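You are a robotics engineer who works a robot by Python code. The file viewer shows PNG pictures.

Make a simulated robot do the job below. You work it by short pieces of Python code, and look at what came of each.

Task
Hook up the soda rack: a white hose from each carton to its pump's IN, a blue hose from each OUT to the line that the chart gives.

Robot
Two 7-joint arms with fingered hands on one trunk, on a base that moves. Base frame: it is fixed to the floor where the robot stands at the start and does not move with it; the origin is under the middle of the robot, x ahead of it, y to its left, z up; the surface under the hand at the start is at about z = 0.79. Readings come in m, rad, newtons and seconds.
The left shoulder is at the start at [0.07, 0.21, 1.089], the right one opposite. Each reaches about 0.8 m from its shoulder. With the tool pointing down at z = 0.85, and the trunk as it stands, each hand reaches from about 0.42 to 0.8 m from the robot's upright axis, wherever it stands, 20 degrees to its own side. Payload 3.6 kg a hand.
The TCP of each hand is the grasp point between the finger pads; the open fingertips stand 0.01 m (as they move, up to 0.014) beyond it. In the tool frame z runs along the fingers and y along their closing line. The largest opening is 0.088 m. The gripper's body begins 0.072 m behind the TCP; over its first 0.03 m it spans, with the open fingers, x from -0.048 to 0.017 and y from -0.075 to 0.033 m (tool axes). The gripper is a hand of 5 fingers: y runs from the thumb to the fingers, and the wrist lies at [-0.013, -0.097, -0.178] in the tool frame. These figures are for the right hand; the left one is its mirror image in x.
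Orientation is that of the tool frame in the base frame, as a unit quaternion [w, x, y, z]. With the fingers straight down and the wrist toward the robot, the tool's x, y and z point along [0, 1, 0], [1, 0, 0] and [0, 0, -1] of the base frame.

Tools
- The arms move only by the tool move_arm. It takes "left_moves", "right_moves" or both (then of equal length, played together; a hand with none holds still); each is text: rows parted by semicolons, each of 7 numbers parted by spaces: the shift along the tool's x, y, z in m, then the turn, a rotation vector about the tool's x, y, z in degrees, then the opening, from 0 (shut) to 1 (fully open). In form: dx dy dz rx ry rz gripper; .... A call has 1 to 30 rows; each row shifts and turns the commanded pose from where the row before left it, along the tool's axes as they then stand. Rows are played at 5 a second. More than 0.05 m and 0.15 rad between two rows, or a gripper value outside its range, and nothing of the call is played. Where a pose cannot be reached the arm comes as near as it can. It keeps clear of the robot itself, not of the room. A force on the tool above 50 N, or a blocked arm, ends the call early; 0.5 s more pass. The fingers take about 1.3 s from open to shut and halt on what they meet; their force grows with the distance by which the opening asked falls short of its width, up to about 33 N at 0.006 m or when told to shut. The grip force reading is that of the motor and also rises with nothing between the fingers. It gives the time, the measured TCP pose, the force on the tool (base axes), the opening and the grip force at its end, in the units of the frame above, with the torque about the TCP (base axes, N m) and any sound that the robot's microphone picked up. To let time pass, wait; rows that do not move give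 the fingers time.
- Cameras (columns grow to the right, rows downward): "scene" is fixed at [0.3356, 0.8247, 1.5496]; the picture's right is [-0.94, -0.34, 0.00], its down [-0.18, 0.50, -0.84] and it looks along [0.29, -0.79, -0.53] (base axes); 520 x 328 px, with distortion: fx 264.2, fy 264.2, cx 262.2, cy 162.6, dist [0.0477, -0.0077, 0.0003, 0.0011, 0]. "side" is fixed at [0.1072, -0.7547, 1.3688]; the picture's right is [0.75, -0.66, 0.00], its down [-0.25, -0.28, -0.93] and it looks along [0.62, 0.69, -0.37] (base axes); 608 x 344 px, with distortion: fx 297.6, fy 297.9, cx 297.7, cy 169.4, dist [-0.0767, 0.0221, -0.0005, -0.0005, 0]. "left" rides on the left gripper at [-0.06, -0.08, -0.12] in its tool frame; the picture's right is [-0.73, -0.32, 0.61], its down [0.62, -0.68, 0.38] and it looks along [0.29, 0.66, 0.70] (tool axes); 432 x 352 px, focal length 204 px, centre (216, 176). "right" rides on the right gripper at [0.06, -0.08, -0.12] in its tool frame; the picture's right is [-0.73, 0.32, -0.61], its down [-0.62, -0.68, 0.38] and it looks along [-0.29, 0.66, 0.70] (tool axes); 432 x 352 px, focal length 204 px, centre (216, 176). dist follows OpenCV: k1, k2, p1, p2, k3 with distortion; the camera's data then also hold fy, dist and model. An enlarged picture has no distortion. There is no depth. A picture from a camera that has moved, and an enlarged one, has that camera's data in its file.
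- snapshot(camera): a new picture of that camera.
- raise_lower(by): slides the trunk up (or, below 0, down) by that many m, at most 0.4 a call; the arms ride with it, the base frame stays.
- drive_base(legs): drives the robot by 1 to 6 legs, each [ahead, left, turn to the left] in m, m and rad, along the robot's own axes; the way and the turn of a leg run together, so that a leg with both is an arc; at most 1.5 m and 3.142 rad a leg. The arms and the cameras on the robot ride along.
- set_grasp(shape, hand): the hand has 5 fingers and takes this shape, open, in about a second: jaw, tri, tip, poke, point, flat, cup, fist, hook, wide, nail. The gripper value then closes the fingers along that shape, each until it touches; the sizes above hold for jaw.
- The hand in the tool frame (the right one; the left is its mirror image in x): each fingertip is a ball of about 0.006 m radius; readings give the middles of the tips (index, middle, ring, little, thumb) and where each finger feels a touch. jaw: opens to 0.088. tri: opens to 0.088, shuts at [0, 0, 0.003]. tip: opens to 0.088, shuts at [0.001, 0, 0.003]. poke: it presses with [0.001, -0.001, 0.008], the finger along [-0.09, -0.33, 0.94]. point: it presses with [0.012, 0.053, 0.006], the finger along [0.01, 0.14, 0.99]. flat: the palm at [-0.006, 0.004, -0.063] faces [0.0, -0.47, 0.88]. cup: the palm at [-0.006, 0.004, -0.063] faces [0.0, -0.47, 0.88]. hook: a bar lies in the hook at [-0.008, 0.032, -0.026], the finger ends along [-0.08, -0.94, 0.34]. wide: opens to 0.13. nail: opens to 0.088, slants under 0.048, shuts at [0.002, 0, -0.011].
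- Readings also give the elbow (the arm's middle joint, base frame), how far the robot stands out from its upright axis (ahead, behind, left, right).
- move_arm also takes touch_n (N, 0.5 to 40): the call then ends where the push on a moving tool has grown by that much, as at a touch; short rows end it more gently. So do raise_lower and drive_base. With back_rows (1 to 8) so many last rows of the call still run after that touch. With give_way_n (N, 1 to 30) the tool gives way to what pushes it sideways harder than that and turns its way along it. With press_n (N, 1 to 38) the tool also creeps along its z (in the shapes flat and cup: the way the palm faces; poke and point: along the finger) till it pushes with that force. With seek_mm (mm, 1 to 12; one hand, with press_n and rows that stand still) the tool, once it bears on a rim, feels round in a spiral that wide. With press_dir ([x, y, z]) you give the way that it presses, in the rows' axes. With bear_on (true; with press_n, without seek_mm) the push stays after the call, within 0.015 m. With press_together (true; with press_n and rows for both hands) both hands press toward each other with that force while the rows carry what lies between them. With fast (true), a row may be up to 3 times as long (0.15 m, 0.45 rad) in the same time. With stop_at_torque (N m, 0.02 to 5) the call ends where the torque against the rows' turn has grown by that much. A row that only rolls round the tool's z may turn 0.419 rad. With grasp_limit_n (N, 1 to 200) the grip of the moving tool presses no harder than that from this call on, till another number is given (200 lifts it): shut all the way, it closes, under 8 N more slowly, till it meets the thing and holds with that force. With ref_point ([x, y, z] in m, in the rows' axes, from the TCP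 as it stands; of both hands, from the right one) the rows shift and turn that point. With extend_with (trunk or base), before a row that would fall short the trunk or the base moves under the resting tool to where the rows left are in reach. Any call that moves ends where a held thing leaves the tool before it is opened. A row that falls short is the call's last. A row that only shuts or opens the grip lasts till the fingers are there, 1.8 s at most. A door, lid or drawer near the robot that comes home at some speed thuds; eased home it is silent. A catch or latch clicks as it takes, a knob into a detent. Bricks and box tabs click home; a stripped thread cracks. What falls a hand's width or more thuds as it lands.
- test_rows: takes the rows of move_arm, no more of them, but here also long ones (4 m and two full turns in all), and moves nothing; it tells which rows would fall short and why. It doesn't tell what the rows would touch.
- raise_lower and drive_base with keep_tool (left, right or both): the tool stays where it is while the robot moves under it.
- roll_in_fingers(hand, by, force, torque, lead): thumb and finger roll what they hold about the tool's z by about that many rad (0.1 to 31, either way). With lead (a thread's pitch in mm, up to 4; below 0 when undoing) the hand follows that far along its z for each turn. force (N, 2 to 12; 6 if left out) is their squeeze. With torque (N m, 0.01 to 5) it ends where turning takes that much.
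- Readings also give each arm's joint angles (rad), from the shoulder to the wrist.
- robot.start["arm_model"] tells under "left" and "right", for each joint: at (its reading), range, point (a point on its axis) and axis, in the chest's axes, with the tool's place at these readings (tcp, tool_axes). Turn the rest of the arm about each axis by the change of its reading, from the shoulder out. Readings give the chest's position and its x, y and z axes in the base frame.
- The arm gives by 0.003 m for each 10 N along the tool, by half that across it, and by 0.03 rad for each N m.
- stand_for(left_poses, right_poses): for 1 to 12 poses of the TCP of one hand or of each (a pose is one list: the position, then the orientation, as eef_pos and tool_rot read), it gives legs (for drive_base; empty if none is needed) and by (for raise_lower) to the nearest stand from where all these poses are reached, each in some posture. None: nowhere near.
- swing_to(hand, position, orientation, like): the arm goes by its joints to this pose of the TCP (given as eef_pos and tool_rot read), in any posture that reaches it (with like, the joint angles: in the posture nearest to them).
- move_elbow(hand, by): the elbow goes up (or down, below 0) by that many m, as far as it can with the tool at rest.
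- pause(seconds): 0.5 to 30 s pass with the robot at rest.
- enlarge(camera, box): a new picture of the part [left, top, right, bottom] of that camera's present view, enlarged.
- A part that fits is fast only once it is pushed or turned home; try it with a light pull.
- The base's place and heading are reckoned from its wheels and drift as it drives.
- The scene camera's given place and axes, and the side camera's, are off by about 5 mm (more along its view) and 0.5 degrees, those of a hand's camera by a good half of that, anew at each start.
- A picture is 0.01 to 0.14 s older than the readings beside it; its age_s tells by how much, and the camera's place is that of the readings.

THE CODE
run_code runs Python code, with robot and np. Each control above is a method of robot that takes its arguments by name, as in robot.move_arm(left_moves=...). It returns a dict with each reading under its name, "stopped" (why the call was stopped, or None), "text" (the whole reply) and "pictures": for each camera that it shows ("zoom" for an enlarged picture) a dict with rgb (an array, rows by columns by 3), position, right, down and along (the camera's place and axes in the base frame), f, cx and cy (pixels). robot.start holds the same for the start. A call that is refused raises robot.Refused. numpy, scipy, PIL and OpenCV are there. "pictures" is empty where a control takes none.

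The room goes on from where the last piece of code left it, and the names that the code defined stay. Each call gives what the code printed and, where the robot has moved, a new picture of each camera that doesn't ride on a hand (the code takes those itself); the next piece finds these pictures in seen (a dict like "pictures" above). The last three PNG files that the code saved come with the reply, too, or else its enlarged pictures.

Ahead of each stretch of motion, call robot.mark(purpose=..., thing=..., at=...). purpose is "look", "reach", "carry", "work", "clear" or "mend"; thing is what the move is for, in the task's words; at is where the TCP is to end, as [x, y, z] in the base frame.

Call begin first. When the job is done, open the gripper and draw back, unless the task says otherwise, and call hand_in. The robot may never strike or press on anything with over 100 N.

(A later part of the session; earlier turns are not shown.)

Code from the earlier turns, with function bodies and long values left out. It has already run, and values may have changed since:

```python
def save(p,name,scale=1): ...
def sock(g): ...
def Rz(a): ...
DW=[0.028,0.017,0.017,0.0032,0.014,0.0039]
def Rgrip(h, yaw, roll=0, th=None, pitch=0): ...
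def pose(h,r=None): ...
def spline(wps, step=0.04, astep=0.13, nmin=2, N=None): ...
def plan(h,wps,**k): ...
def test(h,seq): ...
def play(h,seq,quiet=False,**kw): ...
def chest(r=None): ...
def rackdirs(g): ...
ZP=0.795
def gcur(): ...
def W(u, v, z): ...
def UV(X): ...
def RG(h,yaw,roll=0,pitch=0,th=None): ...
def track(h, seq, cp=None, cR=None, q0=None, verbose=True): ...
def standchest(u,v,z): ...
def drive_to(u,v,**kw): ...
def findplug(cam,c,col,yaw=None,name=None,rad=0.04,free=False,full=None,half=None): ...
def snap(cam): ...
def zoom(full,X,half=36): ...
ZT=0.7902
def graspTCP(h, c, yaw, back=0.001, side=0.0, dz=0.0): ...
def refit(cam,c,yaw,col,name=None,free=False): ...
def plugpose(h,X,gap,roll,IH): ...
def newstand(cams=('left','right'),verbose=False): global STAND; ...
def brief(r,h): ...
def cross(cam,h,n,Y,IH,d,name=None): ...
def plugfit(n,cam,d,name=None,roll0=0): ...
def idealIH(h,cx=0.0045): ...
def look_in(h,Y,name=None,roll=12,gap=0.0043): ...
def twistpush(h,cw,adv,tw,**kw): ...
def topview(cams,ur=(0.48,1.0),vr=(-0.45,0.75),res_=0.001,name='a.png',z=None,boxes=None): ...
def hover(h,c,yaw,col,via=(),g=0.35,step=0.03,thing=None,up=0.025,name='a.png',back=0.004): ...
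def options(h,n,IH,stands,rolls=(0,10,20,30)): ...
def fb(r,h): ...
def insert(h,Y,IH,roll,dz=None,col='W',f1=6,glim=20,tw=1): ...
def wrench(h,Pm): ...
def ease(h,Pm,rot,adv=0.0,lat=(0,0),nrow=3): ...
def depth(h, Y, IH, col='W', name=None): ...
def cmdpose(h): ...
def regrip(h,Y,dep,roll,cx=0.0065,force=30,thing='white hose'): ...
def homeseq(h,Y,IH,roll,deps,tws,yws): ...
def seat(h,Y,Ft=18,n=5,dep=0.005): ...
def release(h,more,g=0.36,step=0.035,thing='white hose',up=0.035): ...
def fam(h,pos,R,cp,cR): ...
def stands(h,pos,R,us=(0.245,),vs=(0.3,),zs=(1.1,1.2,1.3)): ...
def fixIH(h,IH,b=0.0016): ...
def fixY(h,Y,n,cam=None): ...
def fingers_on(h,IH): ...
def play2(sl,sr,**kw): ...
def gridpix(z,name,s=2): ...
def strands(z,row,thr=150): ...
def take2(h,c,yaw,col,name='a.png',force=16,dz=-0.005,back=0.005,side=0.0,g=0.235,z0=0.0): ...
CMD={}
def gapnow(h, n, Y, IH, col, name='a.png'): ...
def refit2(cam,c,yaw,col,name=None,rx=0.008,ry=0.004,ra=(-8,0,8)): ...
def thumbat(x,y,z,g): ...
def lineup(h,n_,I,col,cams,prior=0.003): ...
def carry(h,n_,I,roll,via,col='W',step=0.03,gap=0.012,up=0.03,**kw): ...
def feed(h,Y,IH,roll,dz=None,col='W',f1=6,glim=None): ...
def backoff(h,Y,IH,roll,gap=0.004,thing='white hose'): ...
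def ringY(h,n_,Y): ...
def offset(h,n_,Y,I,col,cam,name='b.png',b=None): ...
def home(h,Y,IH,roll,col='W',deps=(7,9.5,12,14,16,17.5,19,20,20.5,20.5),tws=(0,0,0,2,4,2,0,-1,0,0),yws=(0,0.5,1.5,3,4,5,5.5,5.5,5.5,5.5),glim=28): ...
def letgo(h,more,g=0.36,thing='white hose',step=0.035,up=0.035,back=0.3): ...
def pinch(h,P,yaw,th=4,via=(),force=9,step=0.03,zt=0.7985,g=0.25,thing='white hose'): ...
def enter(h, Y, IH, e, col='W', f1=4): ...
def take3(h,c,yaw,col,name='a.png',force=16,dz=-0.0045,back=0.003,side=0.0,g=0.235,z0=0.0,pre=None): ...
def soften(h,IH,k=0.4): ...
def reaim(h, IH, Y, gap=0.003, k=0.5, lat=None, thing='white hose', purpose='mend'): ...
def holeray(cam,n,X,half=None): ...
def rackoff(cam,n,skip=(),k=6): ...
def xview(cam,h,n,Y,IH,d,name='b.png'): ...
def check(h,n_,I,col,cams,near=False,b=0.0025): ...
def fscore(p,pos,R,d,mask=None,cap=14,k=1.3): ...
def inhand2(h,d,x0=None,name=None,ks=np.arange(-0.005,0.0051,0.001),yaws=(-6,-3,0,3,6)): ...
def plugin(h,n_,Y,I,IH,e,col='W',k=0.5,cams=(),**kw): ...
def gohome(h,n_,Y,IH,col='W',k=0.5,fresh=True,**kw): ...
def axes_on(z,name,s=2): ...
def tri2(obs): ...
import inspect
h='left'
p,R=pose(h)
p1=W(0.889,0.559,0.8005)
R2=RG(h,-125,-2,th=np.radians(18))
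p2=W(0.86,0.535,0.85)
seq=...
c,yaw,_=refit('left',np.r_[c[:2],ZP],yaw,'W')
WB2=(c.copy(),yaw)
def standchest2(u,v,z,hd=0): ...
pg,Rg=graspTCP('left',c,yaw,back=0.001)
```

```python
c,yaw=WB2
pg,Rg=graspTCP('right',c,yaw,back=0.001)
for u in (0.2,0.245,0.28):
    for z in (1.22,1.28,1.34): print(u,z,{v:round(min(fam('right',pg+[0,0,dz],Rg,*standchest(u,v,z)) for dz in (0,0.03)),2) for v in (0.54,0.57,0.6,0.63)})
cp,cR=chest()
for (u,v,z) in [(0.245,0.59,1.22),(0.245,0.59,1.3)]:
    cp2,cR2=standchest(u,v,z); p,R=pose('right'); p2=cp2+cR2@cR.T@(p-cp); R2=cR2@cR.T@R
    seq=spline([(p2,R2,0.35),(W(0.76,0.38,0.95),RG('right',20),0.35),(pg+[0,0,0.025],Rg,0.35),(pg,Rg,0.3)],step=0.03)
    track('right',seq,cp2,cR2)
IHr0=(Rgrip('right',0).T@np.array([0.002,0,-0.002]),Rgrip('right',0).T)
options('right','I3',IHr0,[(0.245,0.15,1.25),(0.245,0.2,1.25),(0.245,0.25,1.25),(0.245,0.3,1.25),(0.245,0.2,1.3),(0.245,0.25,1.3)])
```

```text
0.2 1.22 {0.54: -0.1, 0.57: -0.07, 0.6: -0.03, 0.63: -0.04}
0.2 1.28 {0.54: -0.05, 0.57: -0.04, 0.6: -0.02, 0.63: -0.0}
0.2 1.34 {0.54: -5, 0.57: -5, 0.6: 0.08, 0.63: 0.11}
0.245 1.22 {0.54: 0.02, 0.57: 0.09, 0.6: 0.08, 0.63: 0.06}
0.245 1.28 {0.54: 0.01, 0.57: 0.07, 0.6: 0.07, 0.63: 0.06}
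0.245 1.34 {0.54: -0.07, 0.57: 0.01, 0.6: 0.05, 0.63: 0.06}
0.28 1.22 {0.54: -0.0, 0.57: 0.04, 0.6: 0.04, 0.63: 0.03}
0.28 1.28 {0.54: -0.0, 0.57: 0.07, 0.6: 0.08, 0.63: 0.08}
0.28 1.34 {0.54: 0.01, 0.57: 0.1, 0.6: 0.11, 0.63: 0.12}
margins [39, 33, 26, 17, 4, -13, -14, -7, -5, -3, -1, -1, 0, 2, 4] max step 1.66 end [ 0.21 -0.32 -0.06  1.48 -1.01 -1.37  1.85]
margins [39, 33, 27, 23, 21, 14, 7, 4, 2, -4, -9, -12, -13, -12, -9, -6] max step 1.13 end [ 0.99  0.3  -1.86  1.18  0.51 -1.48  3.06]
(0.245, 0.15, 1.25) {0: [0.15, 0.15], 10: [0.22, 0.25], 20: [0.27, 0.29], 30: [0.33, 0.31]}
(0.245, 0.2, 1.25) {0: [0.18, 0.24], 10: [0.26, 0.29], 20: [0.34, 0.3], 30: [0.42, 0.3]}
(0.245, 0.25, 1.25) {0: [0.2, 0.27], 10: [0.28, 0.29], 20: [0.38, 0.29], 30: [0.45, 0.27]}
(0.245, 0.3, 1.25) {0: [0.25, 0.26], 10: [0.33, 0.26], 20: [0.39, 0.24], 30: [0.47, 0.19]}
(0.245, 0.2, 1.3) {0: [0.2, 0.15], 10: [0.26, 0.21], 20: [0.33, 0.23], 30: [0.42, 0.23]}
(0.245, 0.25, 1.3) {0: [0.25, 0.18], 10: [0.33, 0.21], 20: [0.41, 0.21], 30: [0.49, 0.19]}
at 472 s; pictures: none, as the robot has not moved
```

```python
h='left'
def tipat(h,P,R,g,k=0):
    # TCP such that fingertip k (0 index,1 middle,2 thumb) is at P for opening g
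    s=1 if h=='right' else -1; y=0.0066+0.0435*g; t=[np.array([0.0076*s,y,0.0028]),np.array([-0.0067*s,y,0.0036]),np.array([0,-y,0.0023])][k]; return P-R@t
Rq=RG(h,-55,18,th=np.radians(4)); g=0.5
pts=[W(0.8100,0.429,ZT+0.03),W(0.8100,0.429,ZT+0.016),W(0.8100,0.429,ZT+0.0085),W(0.8115,0.420,ZT+0.0085),W(0.8118,0.411,ZT+0.0085),W(0.8105,0.403,ZT+0.0085),W(0.8085,0.3965,ZT+0.0085)]
T=[tipat(h,P,Rq,g) for P in pts]
for t in (T[2],T[-1]): print('tips',[UV(t+Rq@np.array(q)).round(3) for q in ([-0.0076,0.0283,0.0028],[0.0067,0.0283,0.0036],[0,-0.0283,0.0023])])
c1=W(0.7845,0.405,ZP); y1=np.radians(-42)+gcur()[2]; pg,Rg=graspTCP(h,c1,y1,back=0.003)
seq=plan(h,[(T[0],Rq,g),(T[1],Rq,g)],step=0.03,astep=0.13)+[(t,Rq,g) for t in T[2:]]
seq+=spline([(T[-1],Rq,g),(T[-1]+Rq[:,1]*0.003+[0,0,0.012],Rq,g),(pg+[0,0,0.025],Rg,0.35)],step=0.02,astep=0.12)[1:]
track(h,seq); print(test(h,seq)[:300],len(seq))
stands(h,pg,Rg,vs=(0.25,0.15,0.05),zs=(1.22,))
```

```text
tips [array([0.81 , 0.429, 0.799]), array([0.801, 0.44 , 0.797]), array([0.761, 0.404, 0.816])]
tips [array([0.808, 0.396, 0.799]), array([0.8  , 0.408, 0.797]), array([0.76 , 0.372, 0.816])]
margins [38, 46, 55, 61, 66, 71, 65, 58, 50, 43, 40, 42, 43, 42, 40, 39, 38, 37, 37, 36, 33, 28, 23, 19] max step 0.36 end [ 1.37  0.62 -2.13  1.83  0.35 -1.22  2.76]
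every row is in reach
left fingertips at the last pose, as now bent (base frame): [[0.853, 0.295, 0.829], [0.844, 0.305, 0.823], [0.801, 0.315, 0.86], [0.793, 0.324, 0.861], [0.815, 0.274, 0.826]] 25
u 0.245 z 1.22 {0.25: 0.2, 0.15: 0.37, 0.05: 0.61}
at 472 s; pictures: scene, side
```

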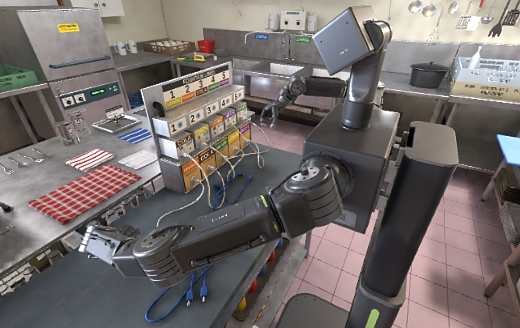

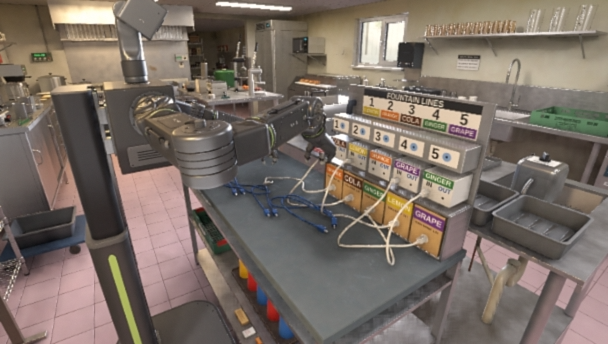

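```python
robot.mark(purpose='mend',thing='white hose',at=T[-1].round(3).tolist())
seq=[seq[0]]+[(p+[0,0,0.0006],R,g) for p,R,g in seq[1:]]
r=play(h,seq)
c,yaw=findplug('left',c1,'W',name='a.png',free=True,rad=0.03)
topview(['left'],ur=(0.72,0.9),vr=(0.3,0.52),res_=0.0003,name='b.png')
```

```text
l t477.6 at [0.7802 0.4076 0.829 ] F [ 0.3 -0.2 -0.7] w 0.0308 gf 0.0 q [ 1.31  0.65 -2.06  1.82  0.31 -1.23  2.73] chest z 1.227 
   off aim [-1.   0.2 -0.1] [-0.16  0.02 -0.15]
plug W left [0.7922 0.3968 0.7983] yaw 118.8 moved [ 6.3 -9.3 -0.4] score 34 roll,pitch [-5.1  6.9] score 34
at 478 s; pictures: scene, side, a.png, b.png
```

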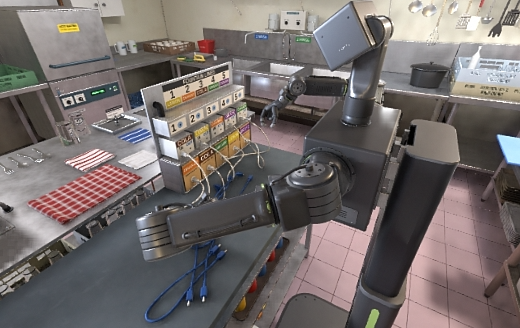

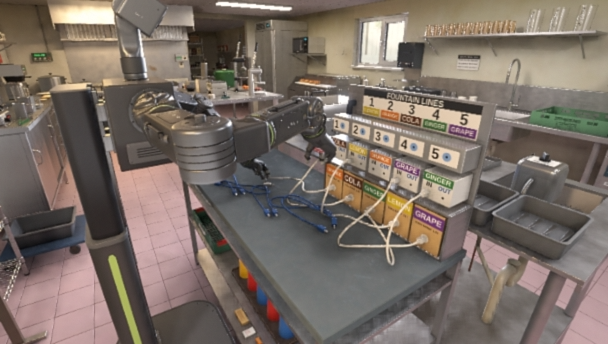

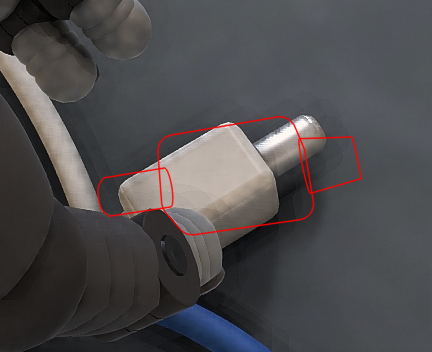

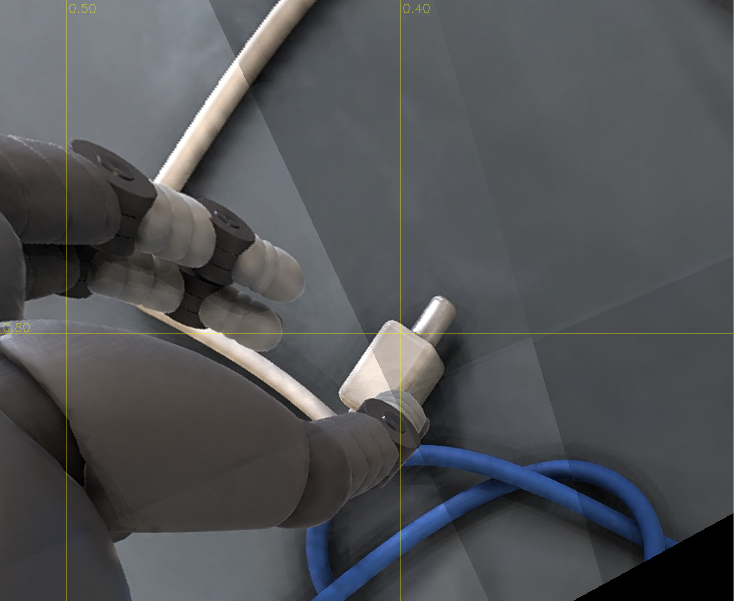

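```python
c,yaw,_=refit2('left',W(0.786,0.405,ZP),np.radians(-33)+gcur()[2],'W',name='a.png')
pg,Rg=graspTCP(h,c,yaw,back=0.003); stands(h,pg,Rg,vs=(0.25,),zs=(1.22,1.27))
z=zoom(snap('left'),c,60); save(z,'b.png',2)
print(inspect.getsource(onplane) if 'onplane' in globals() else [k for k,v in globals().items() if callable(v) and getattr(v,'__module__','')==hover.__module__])
```

```text
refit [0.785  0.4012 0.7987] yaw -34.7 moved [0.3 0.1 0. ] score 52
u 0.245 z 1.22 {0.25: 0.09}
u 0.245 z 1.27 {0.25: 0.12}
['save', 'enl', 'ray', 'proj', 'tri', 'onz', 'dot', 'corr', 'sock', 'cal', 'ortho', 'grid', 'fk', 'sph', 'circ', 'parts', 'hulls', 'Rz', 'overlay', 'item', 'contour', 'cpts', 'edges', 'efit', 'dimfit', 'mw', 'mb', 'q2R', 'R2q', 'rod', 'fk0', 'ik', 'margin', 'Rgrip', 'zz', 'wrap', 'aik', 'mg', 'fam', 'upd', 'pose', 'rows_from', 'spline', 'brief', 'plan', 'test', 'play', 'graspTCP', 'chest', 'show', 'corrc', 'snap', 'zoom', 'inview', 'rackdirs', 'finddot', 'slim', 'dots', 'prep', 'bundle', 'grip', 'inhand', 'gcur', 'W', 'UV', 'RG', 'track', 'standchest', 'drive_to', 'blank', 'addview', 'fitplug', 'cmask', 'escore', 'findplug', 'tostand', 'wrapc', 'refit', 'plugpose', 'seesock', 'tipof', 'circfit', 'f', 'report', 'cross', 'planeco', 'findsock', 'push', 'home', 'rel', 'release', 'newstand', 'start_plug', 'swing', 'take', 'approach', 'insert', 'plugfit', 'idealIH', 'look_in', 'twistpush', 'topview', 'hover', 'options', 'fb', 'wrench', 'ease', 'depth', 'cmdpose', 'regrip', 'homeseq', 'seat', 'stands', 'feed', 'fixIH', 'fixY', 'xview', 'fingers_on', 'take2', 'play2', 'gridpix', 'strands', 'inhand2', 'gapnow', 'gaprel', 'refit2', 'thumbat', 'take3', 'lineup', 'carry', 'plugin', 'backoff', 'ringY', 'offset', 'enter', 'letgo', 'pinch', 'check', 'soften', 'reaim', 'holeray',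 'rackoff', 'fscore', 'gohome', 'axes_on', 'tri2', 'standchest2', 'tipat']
at 478 s; pictures: a.png, b.png
```

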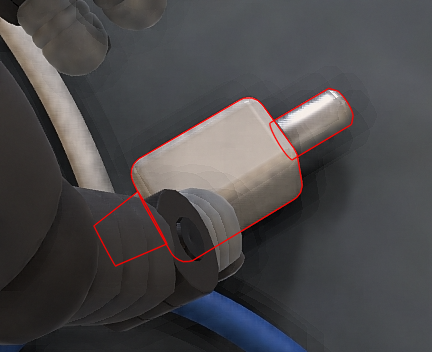

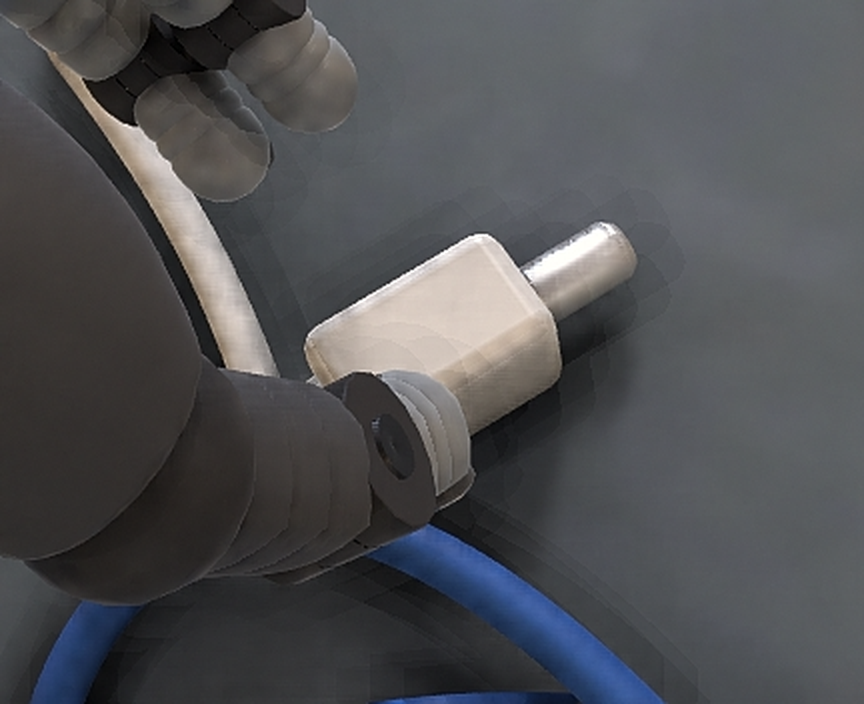

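```python
robot.mark(purpose='reach',thing='white hose',at=pg.round(3).tolist())
I=take3(h,c,yaw,'W')
save(zoom(snap('side'),c,30),'b.png',1)
```

```text
l t480.7 at [0.7813 0.4032 0.8017] F [1.4 2.  7.1] w 0.0133 gf 15.9 q [ 1.22  0.56 -2.02  1.71  0.32 -1.31  2.8 ] chest z 1.227 
    {'left_touch': [[-7, 10, 3], [9, 11, 5], None, None, [-1, -7, 2]]}
   off aim [-0.1 -0.1  2.7] [ 0.27 -0.13  0.12]
in hand: c [ 3.7  0.8 -2.2] rot [-2.   1.4 -0.8] scores [94, 94, 73, 63, 75]
   depth bias vs table 1.0
   tips in plug frame (index,middle,thumb) [[4.3, 11.8, 4.3], [-9.7, 12.9, -1.3], [-3.3, -12.0, 0.5]]
at 485 s; pictures: scene, side, a.png, b.png
```

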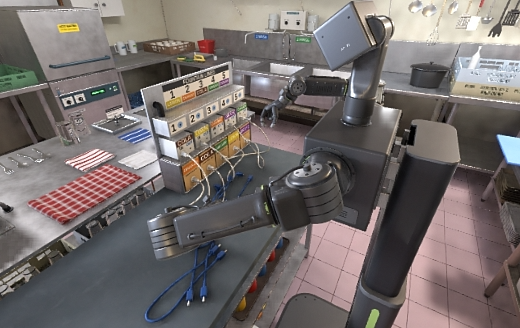

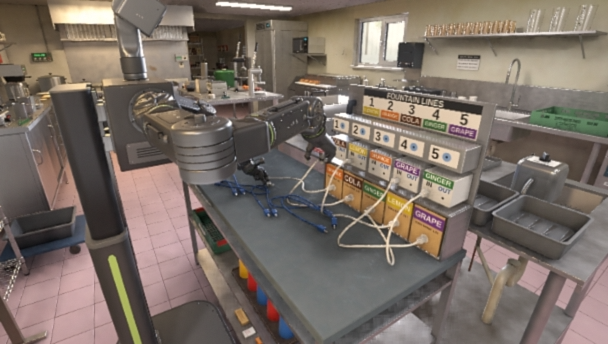

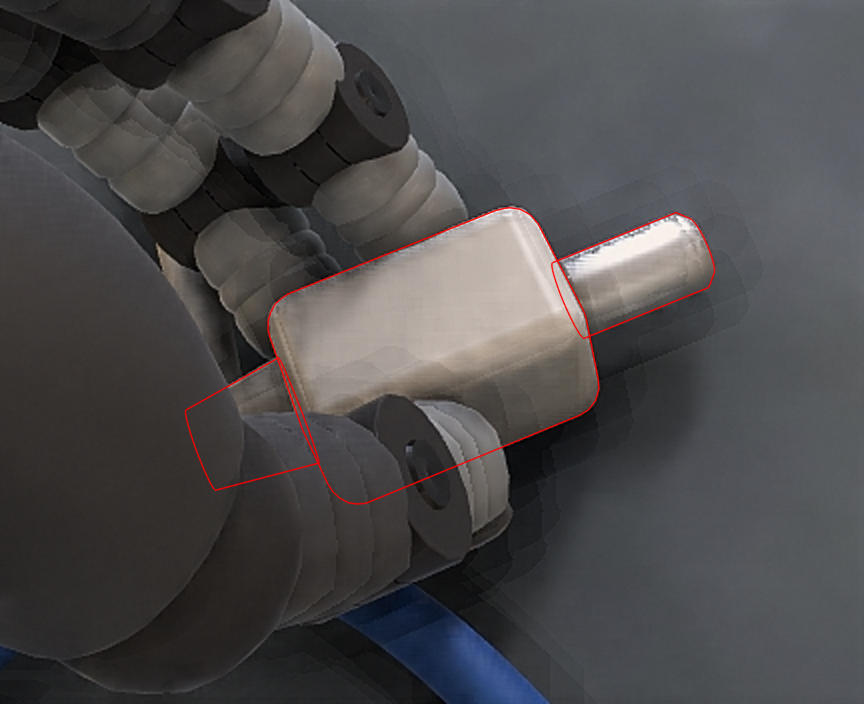

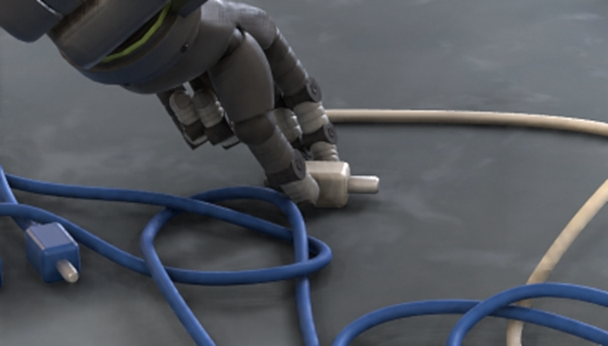

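```python
IH=fixIH(h,I,0.0012)
options(h,'I3',IH,[(0.245,-0.24,1.23),(0.245,-0.28,1.23),(0.245,-0.32,1.23),(0.245,-0.36,1.23)],rolls=(10,20,26))
p,R=pose(h); p1=W(0.77,0.47,0.99); R1=RG(h,-28,18)
seq=[(CMD[h],R,0)]+spline([(p+[0,0,0.002],R,0),(p+[0,0,0.03],R,0),(W(0.775,0.43,0.9),RG(h,-33,10),0),(p1,R1,0)],step=0.03)
track(h,seq); print(test(h,seq)[:60])
```

```text
(0.245, -0.24, 1.23) {10: [0.18, 0.23], 20: [0.21, 0.32], 26: [0.25, 0.34]}
(0.245, -0.28, 1.23) {10: [0.21, 0.26], 20: [0.26, 0.32], 26: [0.3, 0.35]}
(0.245, -0.32, 1.23) {10: [0.24, 0.29], 20: [0.32, 0.34], 26: [0.37, 0.34]}
(0.245, -0.36, 1.23) {10: [0.26, 0.32], 20: [0.35, 0.33], 26: [0.39, 0.32]}
margins [12, 10, 11, 13, 19, 23, 27, 30, 32, 31] max step 0.11 end [ 1.95  0.92 -2.25  2.07  1.02 -1.09  2.63]
every row is in reach
left fingertips at the last pose, as n
at 486 s; pictures: scene, side
```

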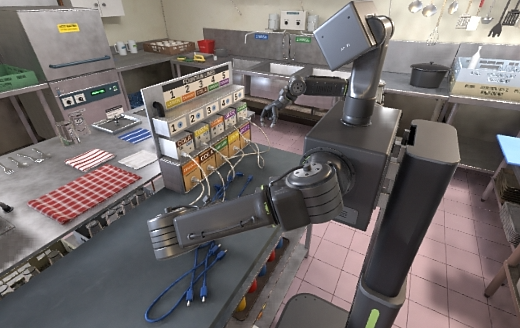

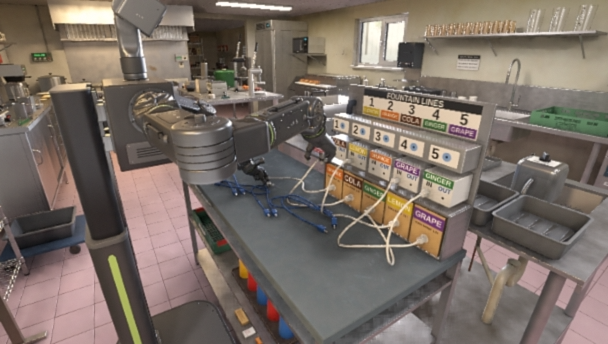

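```python
p1=W(0.775,0.50,0.99)
seq=[(CMD[h],R,0)]+spline([(p+[0,0,0.002],R,0),(p+[0,0,0.03],R,0),(W(0.778,0.44,0.9),RG(h,-33,10),0),(p1,R1,0)],step=0.03)
robot.mark(purpose='carry',thing='white hose',at=plugpose(h,sock(gcur())['I3'],-0.014,20,IH)[0].round(3).tolist())
r=play(h,seq)
save(zoom(snap('side'),W(0.85,0.3,0.9),70),'c.png',1.3)
I=inhand2(h,DW,x0=I,name='a.png')
```

```text
l t488.7 at [0.7756 0.5017 0.9896] F [-0.2  0.2 -0.3] w 0.0127 gf 11.2 q [ 1.64  1.09 -1.86  2.04  0.97 -1.22  2.41] chest z 1.226 
    {'left_touch': [[-7, 10, 3], [8, 10, 3], None, None, [1, -7, 2]]}
   off aim [ 0.9  1.6 -0.4] [-0.1   0.3  -0.13]
in hand: c [ 4.9  1.1 -3.2] rot [-4.2 -1.6 -0.5] scores [96, 96, 96, 96, 64]
at 489 s; pictures: scene, side, c.png, a.png
```

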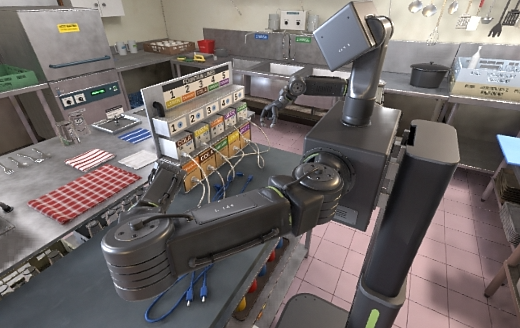

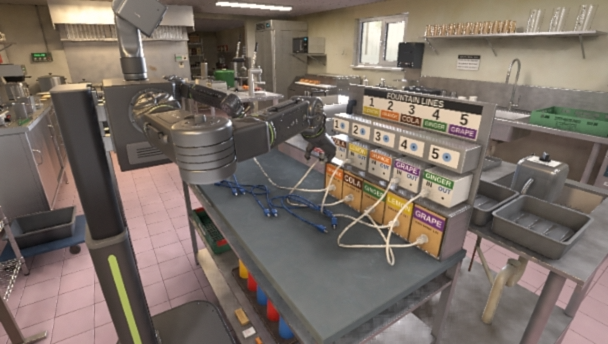

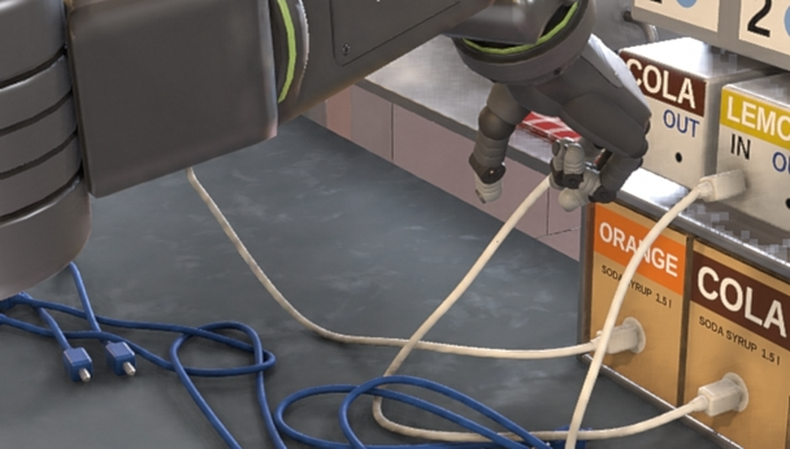

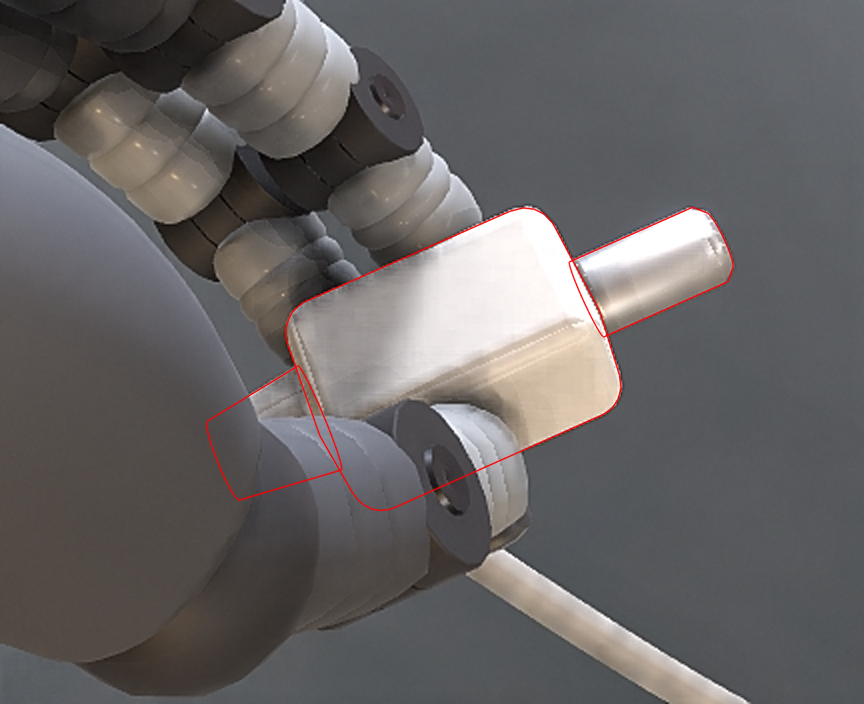

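```python
r=drive_to(0.245,-0.29)
brief(r,h)
I=inhand2(h,DW,x0=I,name='a.png')
save(zoom(snap('scene'),W(0.85,0.08,0.9),60),'b.png',1.6); save(snap('left'),'c.png',2)
```

```text
drove [-0.007 -0.539] 0 now [ 0.244 -0.31   1.226] hd -0.0046 [0.1849, -0.3353, -0.161] t 492.5 
l t492.5 at [ 0.7717 -0.0649  0.9899] F [-0.5 -0.1 -0.9] w 0.0122 gf 11.1 q [ 1.64  1.08 -1.86  2.04  0.96 -1.22  2.42] chest z 1.226 
    {'left_touch': [[-8, 8, 4], [7, 10, 3], None, None, [1, -8, 2]]}
in hand: c [ 2.9  0.  -3.9] rot [-4.8 -1.3 -1.8] scores [93, 92, 92, 70, 92]
at 493 s; pictures: scene, side, a.png, b.png, c.png
```

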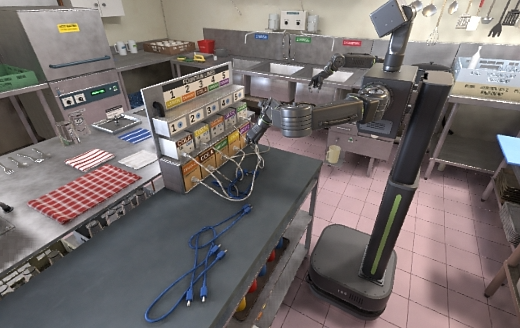

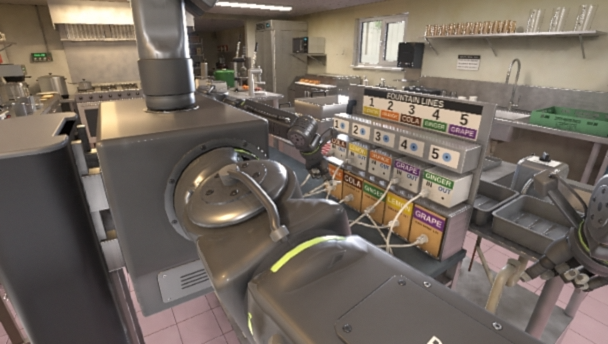

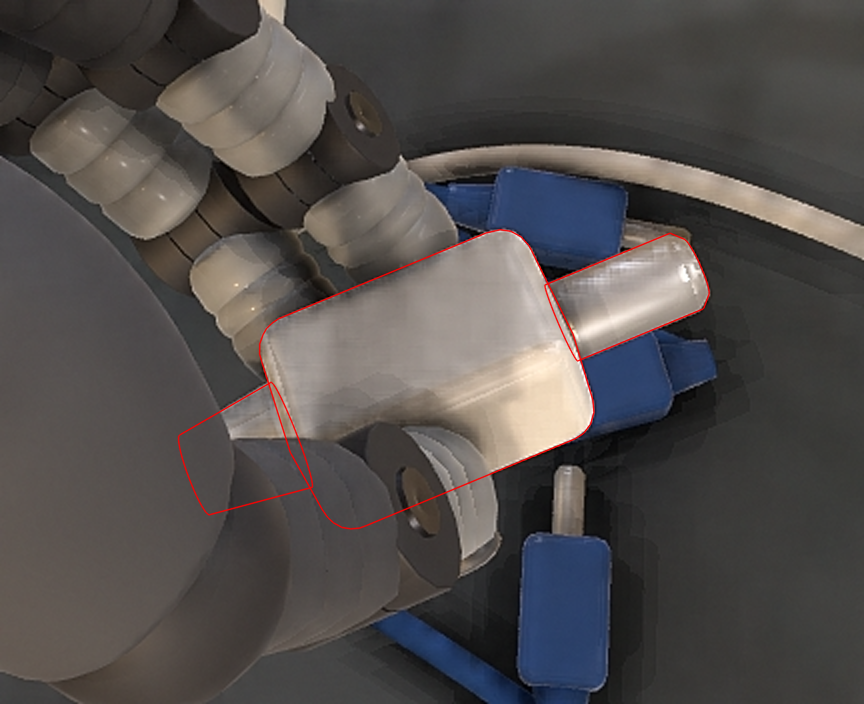

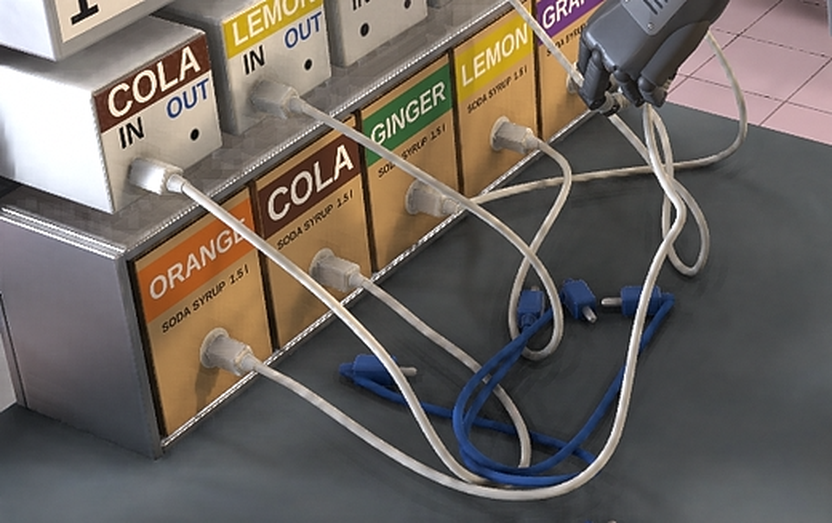

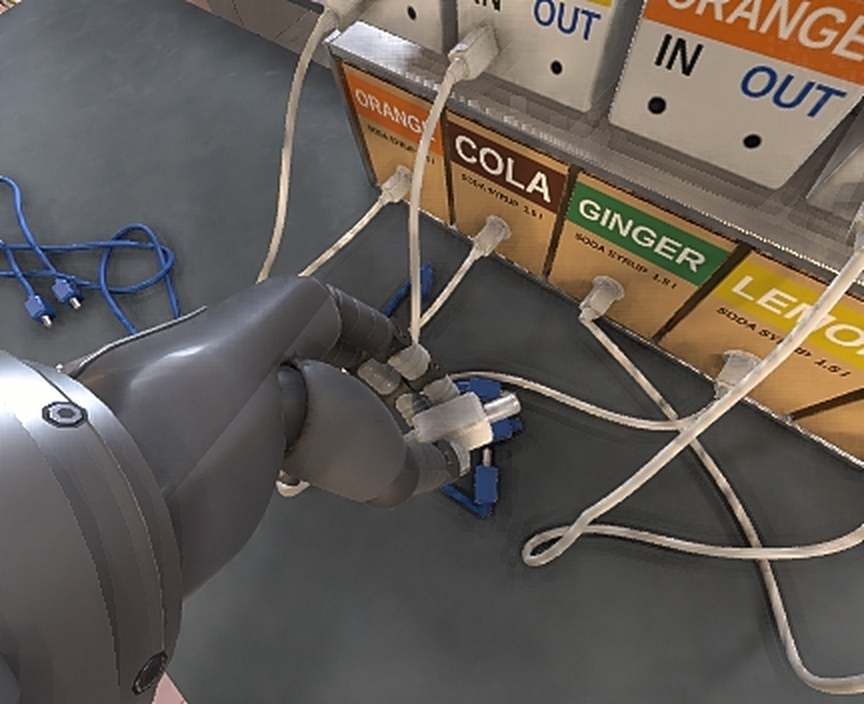

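```python
newstand(('left','right'))
fingers_on(h,fixIH(h,I,0.0015))
print(rackoff('left','I3'))
IH=fixIH(h,I,0.0015); p,R=pose(h); X=sock(gcur())['I3']; p1,R1=plugpose(h,X,0.008,20,IH); nn=rackdirs(gcur())[0]
seq=spline([(p,R,0),(p1-nn*0.05+[0,0,0.004],R1,0),(p1-nn*0.02+[0,0,0.002],R1,0),(p1,R1,0)],step=0.025,astep=0.1)
track(h,seq); print(test(h,seq)[:50],len(seq))
```

```text
left ['O2', 'I3', 'O3']
right ['O4', 'O5']
stand 5 rack moved [-1.7  1.4  0.2] base at [ 0.246 -0.311  1.226]
   tips in plug frame (index,middle,thumb) [[4.4, 11.4, 5.3], [-7.4, 12.1, 0.7], [-2.8, -12.6, 1.7]]
   rack left ['I3', 'O3', 'O2', 'O1'] [-0.6  0.2 -0.2] res 0.2
[-0.0006  0.0003 -0.0002]
margins [26, 26, 24, 24, 19, 20, 25, 26, 27, 28] max step 0.23 end [ 1.77  0.42 -2.23  1.06  1.45 -1.13  2.53]
every row is in reach
left fingertips at the last  11
at 493 s; pictures: scene, side, 2041_zoom.png, 2043_zoom.png, 2048_zoom.png
```

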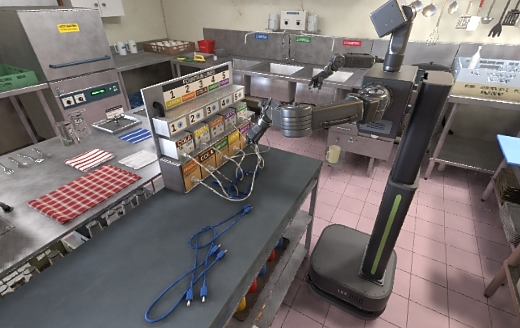

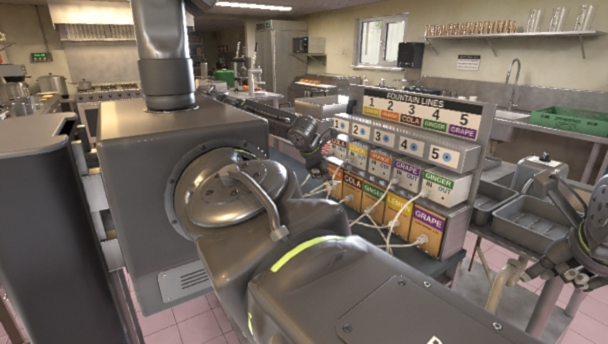

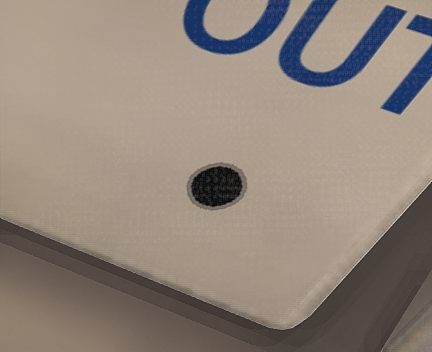

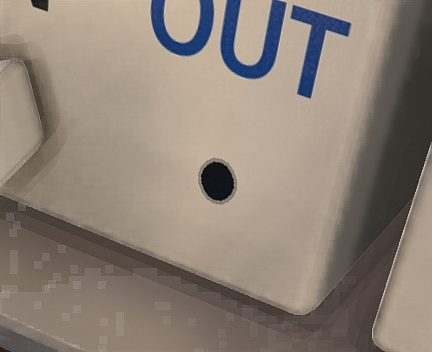

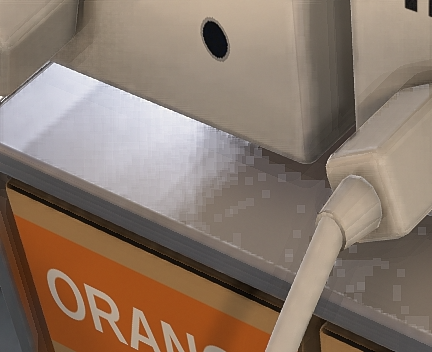

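```python
r=play(h,seq)
I,IH,Y,e=check(h,'I3',I,'W',('side','right'))
```

```text
l t495.1 at [ 0.9407 -0.0466  0.9893] F [-0.7  0.4 -0.6] w 0.0116 gf 11.5 q [ 1.7   0.48 -2.06  1.09  1.3  -1.23  2.53] chest z 1.223 
    {'left_touch': [[-7, 9, 3], [7, 10, 3], None, None, [0, -8, 3]]}
   off aim [-1.4  1.1  0.3] [ 0.01  0.01 -0.07]
in hand: c [ 5.3  1.3 -3.7] rot [-2.3 -1.1 -3.2] scores [87, 88, 66, 55, 64]
   rack left ['I3', 'O3', 'O2', 'O1'] [ 0.8  0.8 -0.2] res 0.1
xview side shift 0.9 nose down -0.8 tip sd 0.6 score 47 median 28
xview: not in view right
   tips in plug frame (index,middle,thumb) [[1.7, 10.7, 4.1], [-10.1, 10.7, -0.4], [-3.8, -14.1, 0.5]]
tip-socket [-8.1  0.4  1.3] axis deg [-1.7  1. ]
at 495 s; pictures: scene, side, a.png, b.png
```

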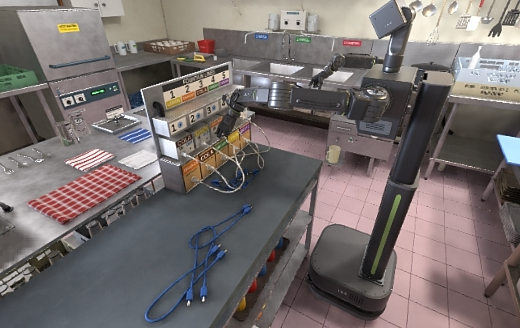

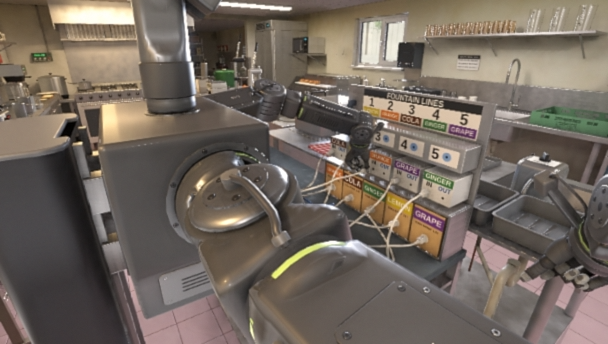

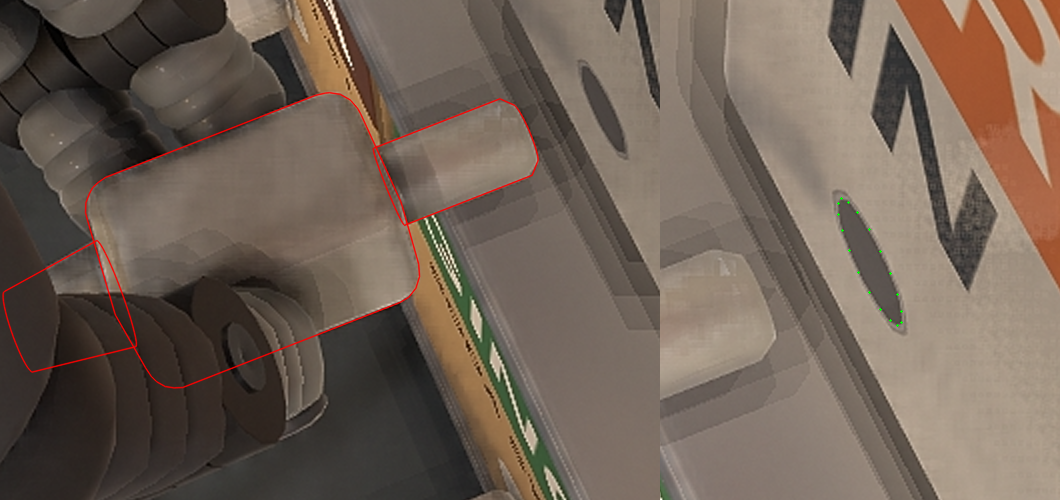

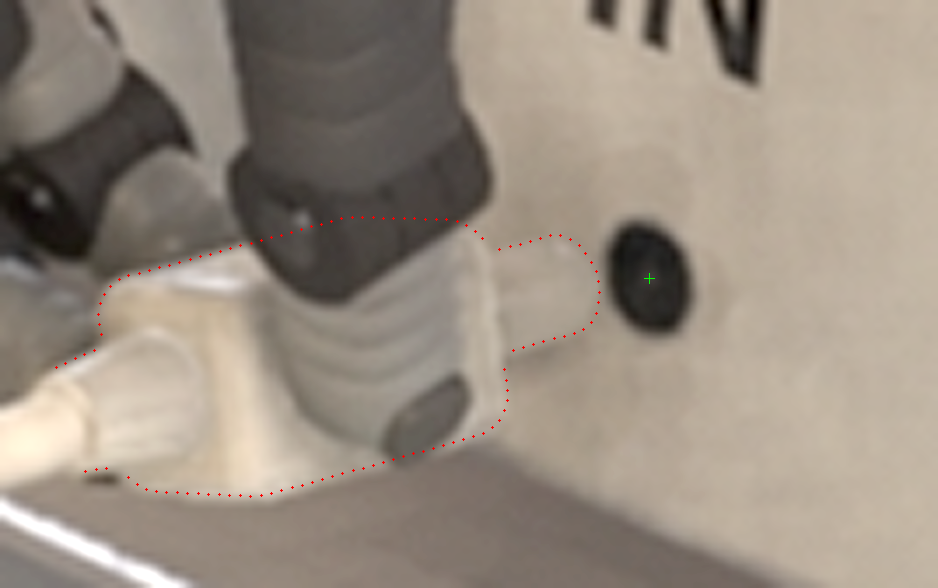

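```python
ok=plugin(h,'I3',Y,I,IH,e,'W',k=0.5)
```

```text
tip-socket [ 5.  -1.  -0.4] axis deg [-1.7  1.1]
   F [-1.8  0.3 -0.1] T [ 0.   -0.01  0.01] gf 15.9 heard None 
in hand: c [ 2.9  1.9 -2.4] rot [-0.5 -4.5 -4.3] scores [68, 68, 69, 51, 49]
   rack left ['O3', 'O2', 'O1'] [-0.5  1.1  0.1] res 0.3
tip-socket [ 3.9 -0.5  1.9] axis deg [-1.8  3.8]
   camera over by -4.7 tilt 0.0
   F [-13.2  -0.6   1.5] T [ 0.04  0.03 -0.06] gf 28.0 heard snap  t 499.6
   M [ 0.038 -0.024 -0.064] cam u 0.981
   gap 1.3 side -1.4 yaw 0.4
snap
at 500 s; pictures: scene, side, a.png
```

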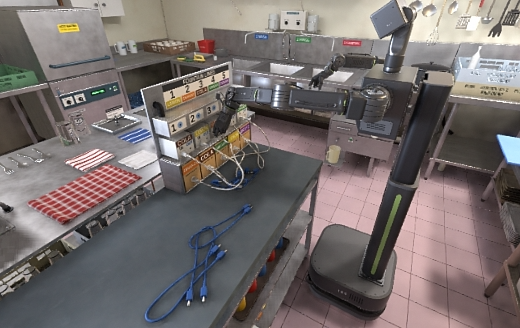

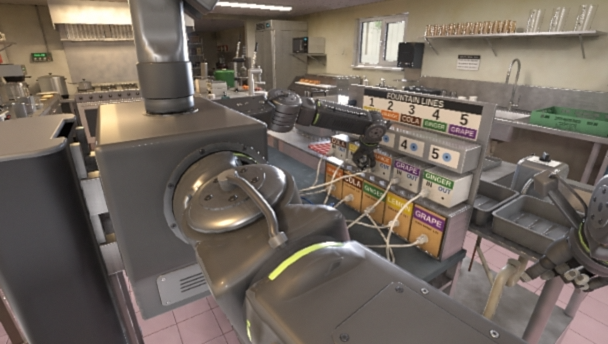

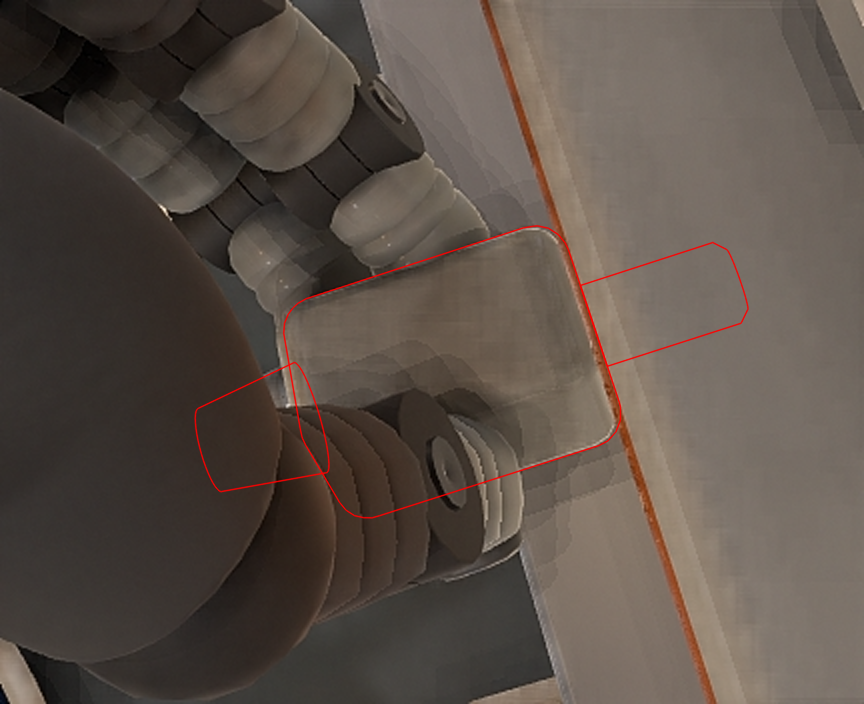

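```python
topview(['scene'],ur=(0.5,1.0),vr=(-0.2,0.72),res_=0.0008,name='a.png')
save(zoom(snap('scene'),W(0.83,0.08,0.83),44),'b.png',2)
save(zoom(snap('side'),W(0.83,0.05,0.85),51),'c.png',1.6)
```

```text
at 500 s; pictures: a.png, b.png, c.png
```

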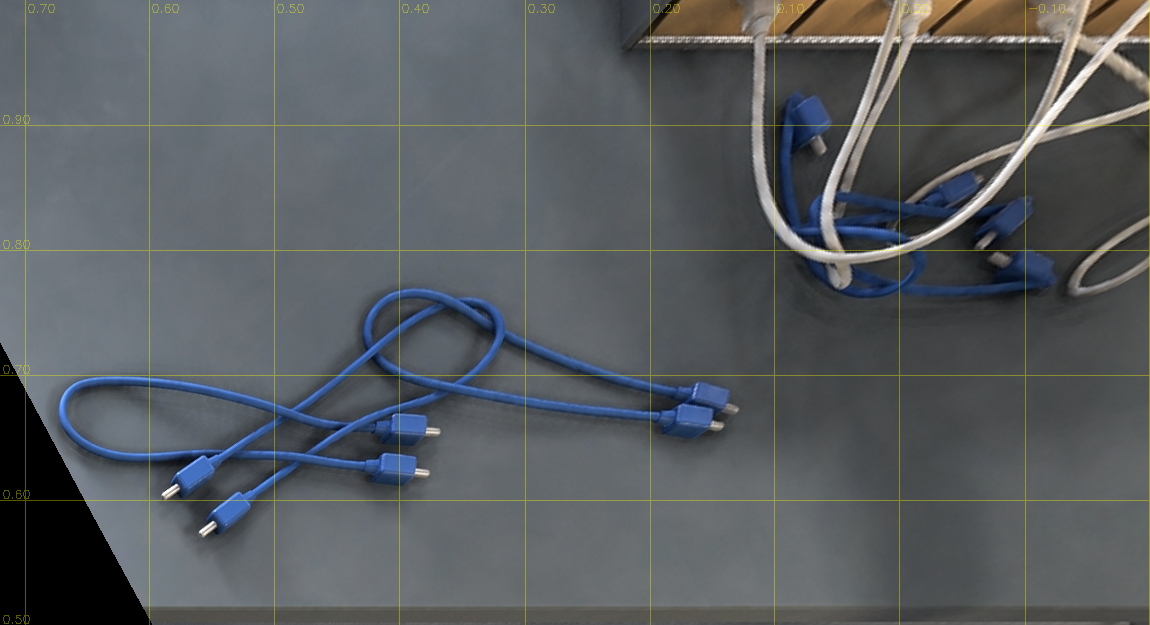

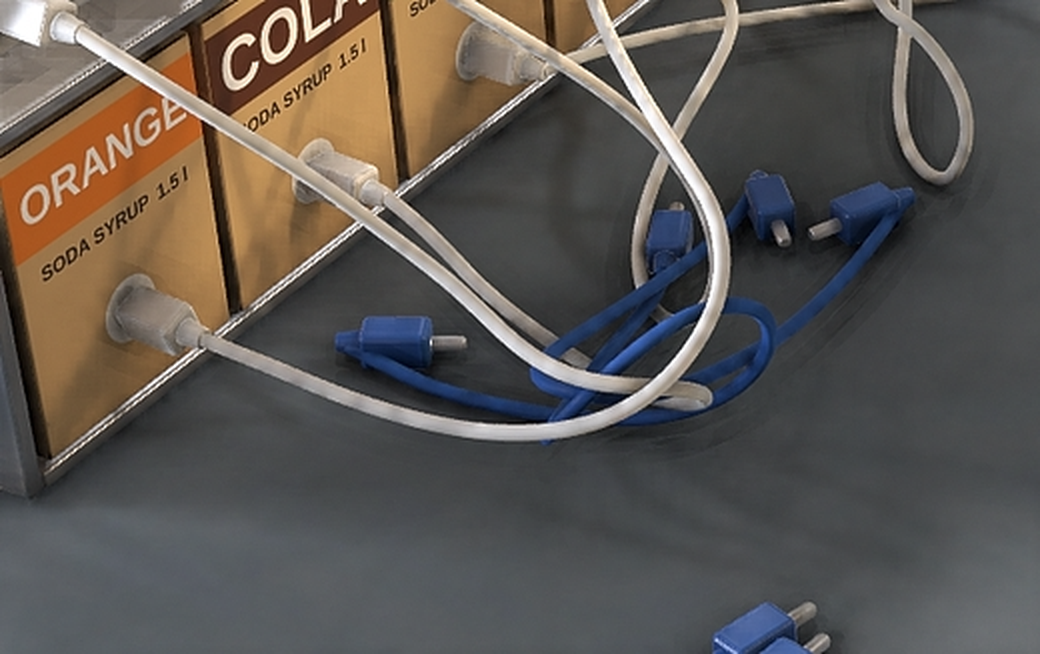

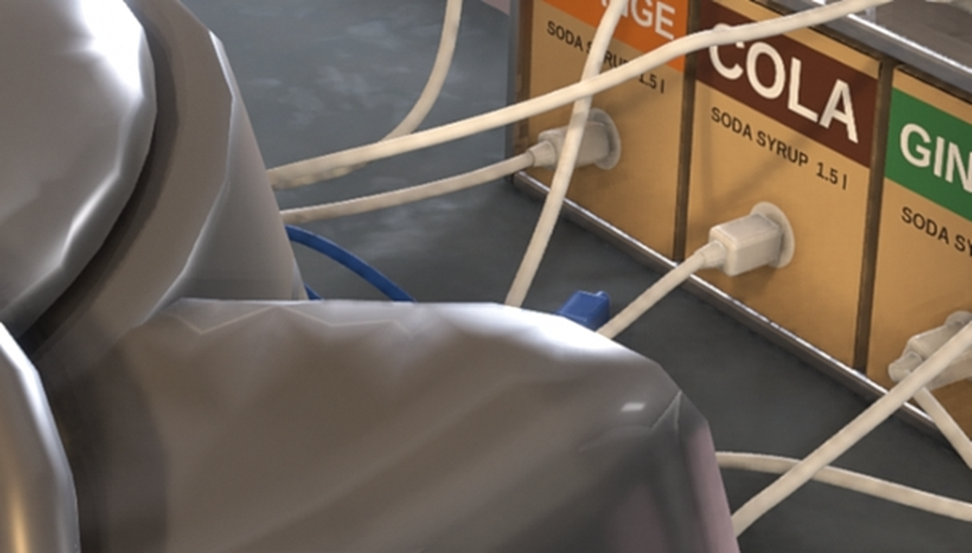

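```python
r=letgo(h,[(W(0.80,0.02,1.07),RG(h,-35,12),0.36),(W(0.685,0.15,1.0),RG(h,-72,0),0.36)],thing='white hose')
full=snap('left'); save(full,'a.png',2)
save(zoom(full,W(0.82,0.07,0.82),72),'b.png',2.4)
save(zoom(snap('scene'),W(0.81,0.09,0.83),30),'c.png',2)
```

```text
margins [20, 22, 21, 20, 21, 25, 24, 29, 29, 30, 34, 45, 51, 56, 61, 65] max step 0.34 end [ 1.24  1.77 -1.53  1.86  1.75 -0.52  0.44]
l t504.8 at [0.6821 0.1517 0.9976] F [1.  0.1 0.2] w 0.0326 gf 0.0 q [ 2.05  1.85 -2.17  1.87  1.58 -0.72  0.46] chest z 1.225 
   off aim [-2.6  2.1 -2.4] [-0.26  0.21  0.23]
at 505 s; pictures: scene, side, a.png, b.png, c.png
```

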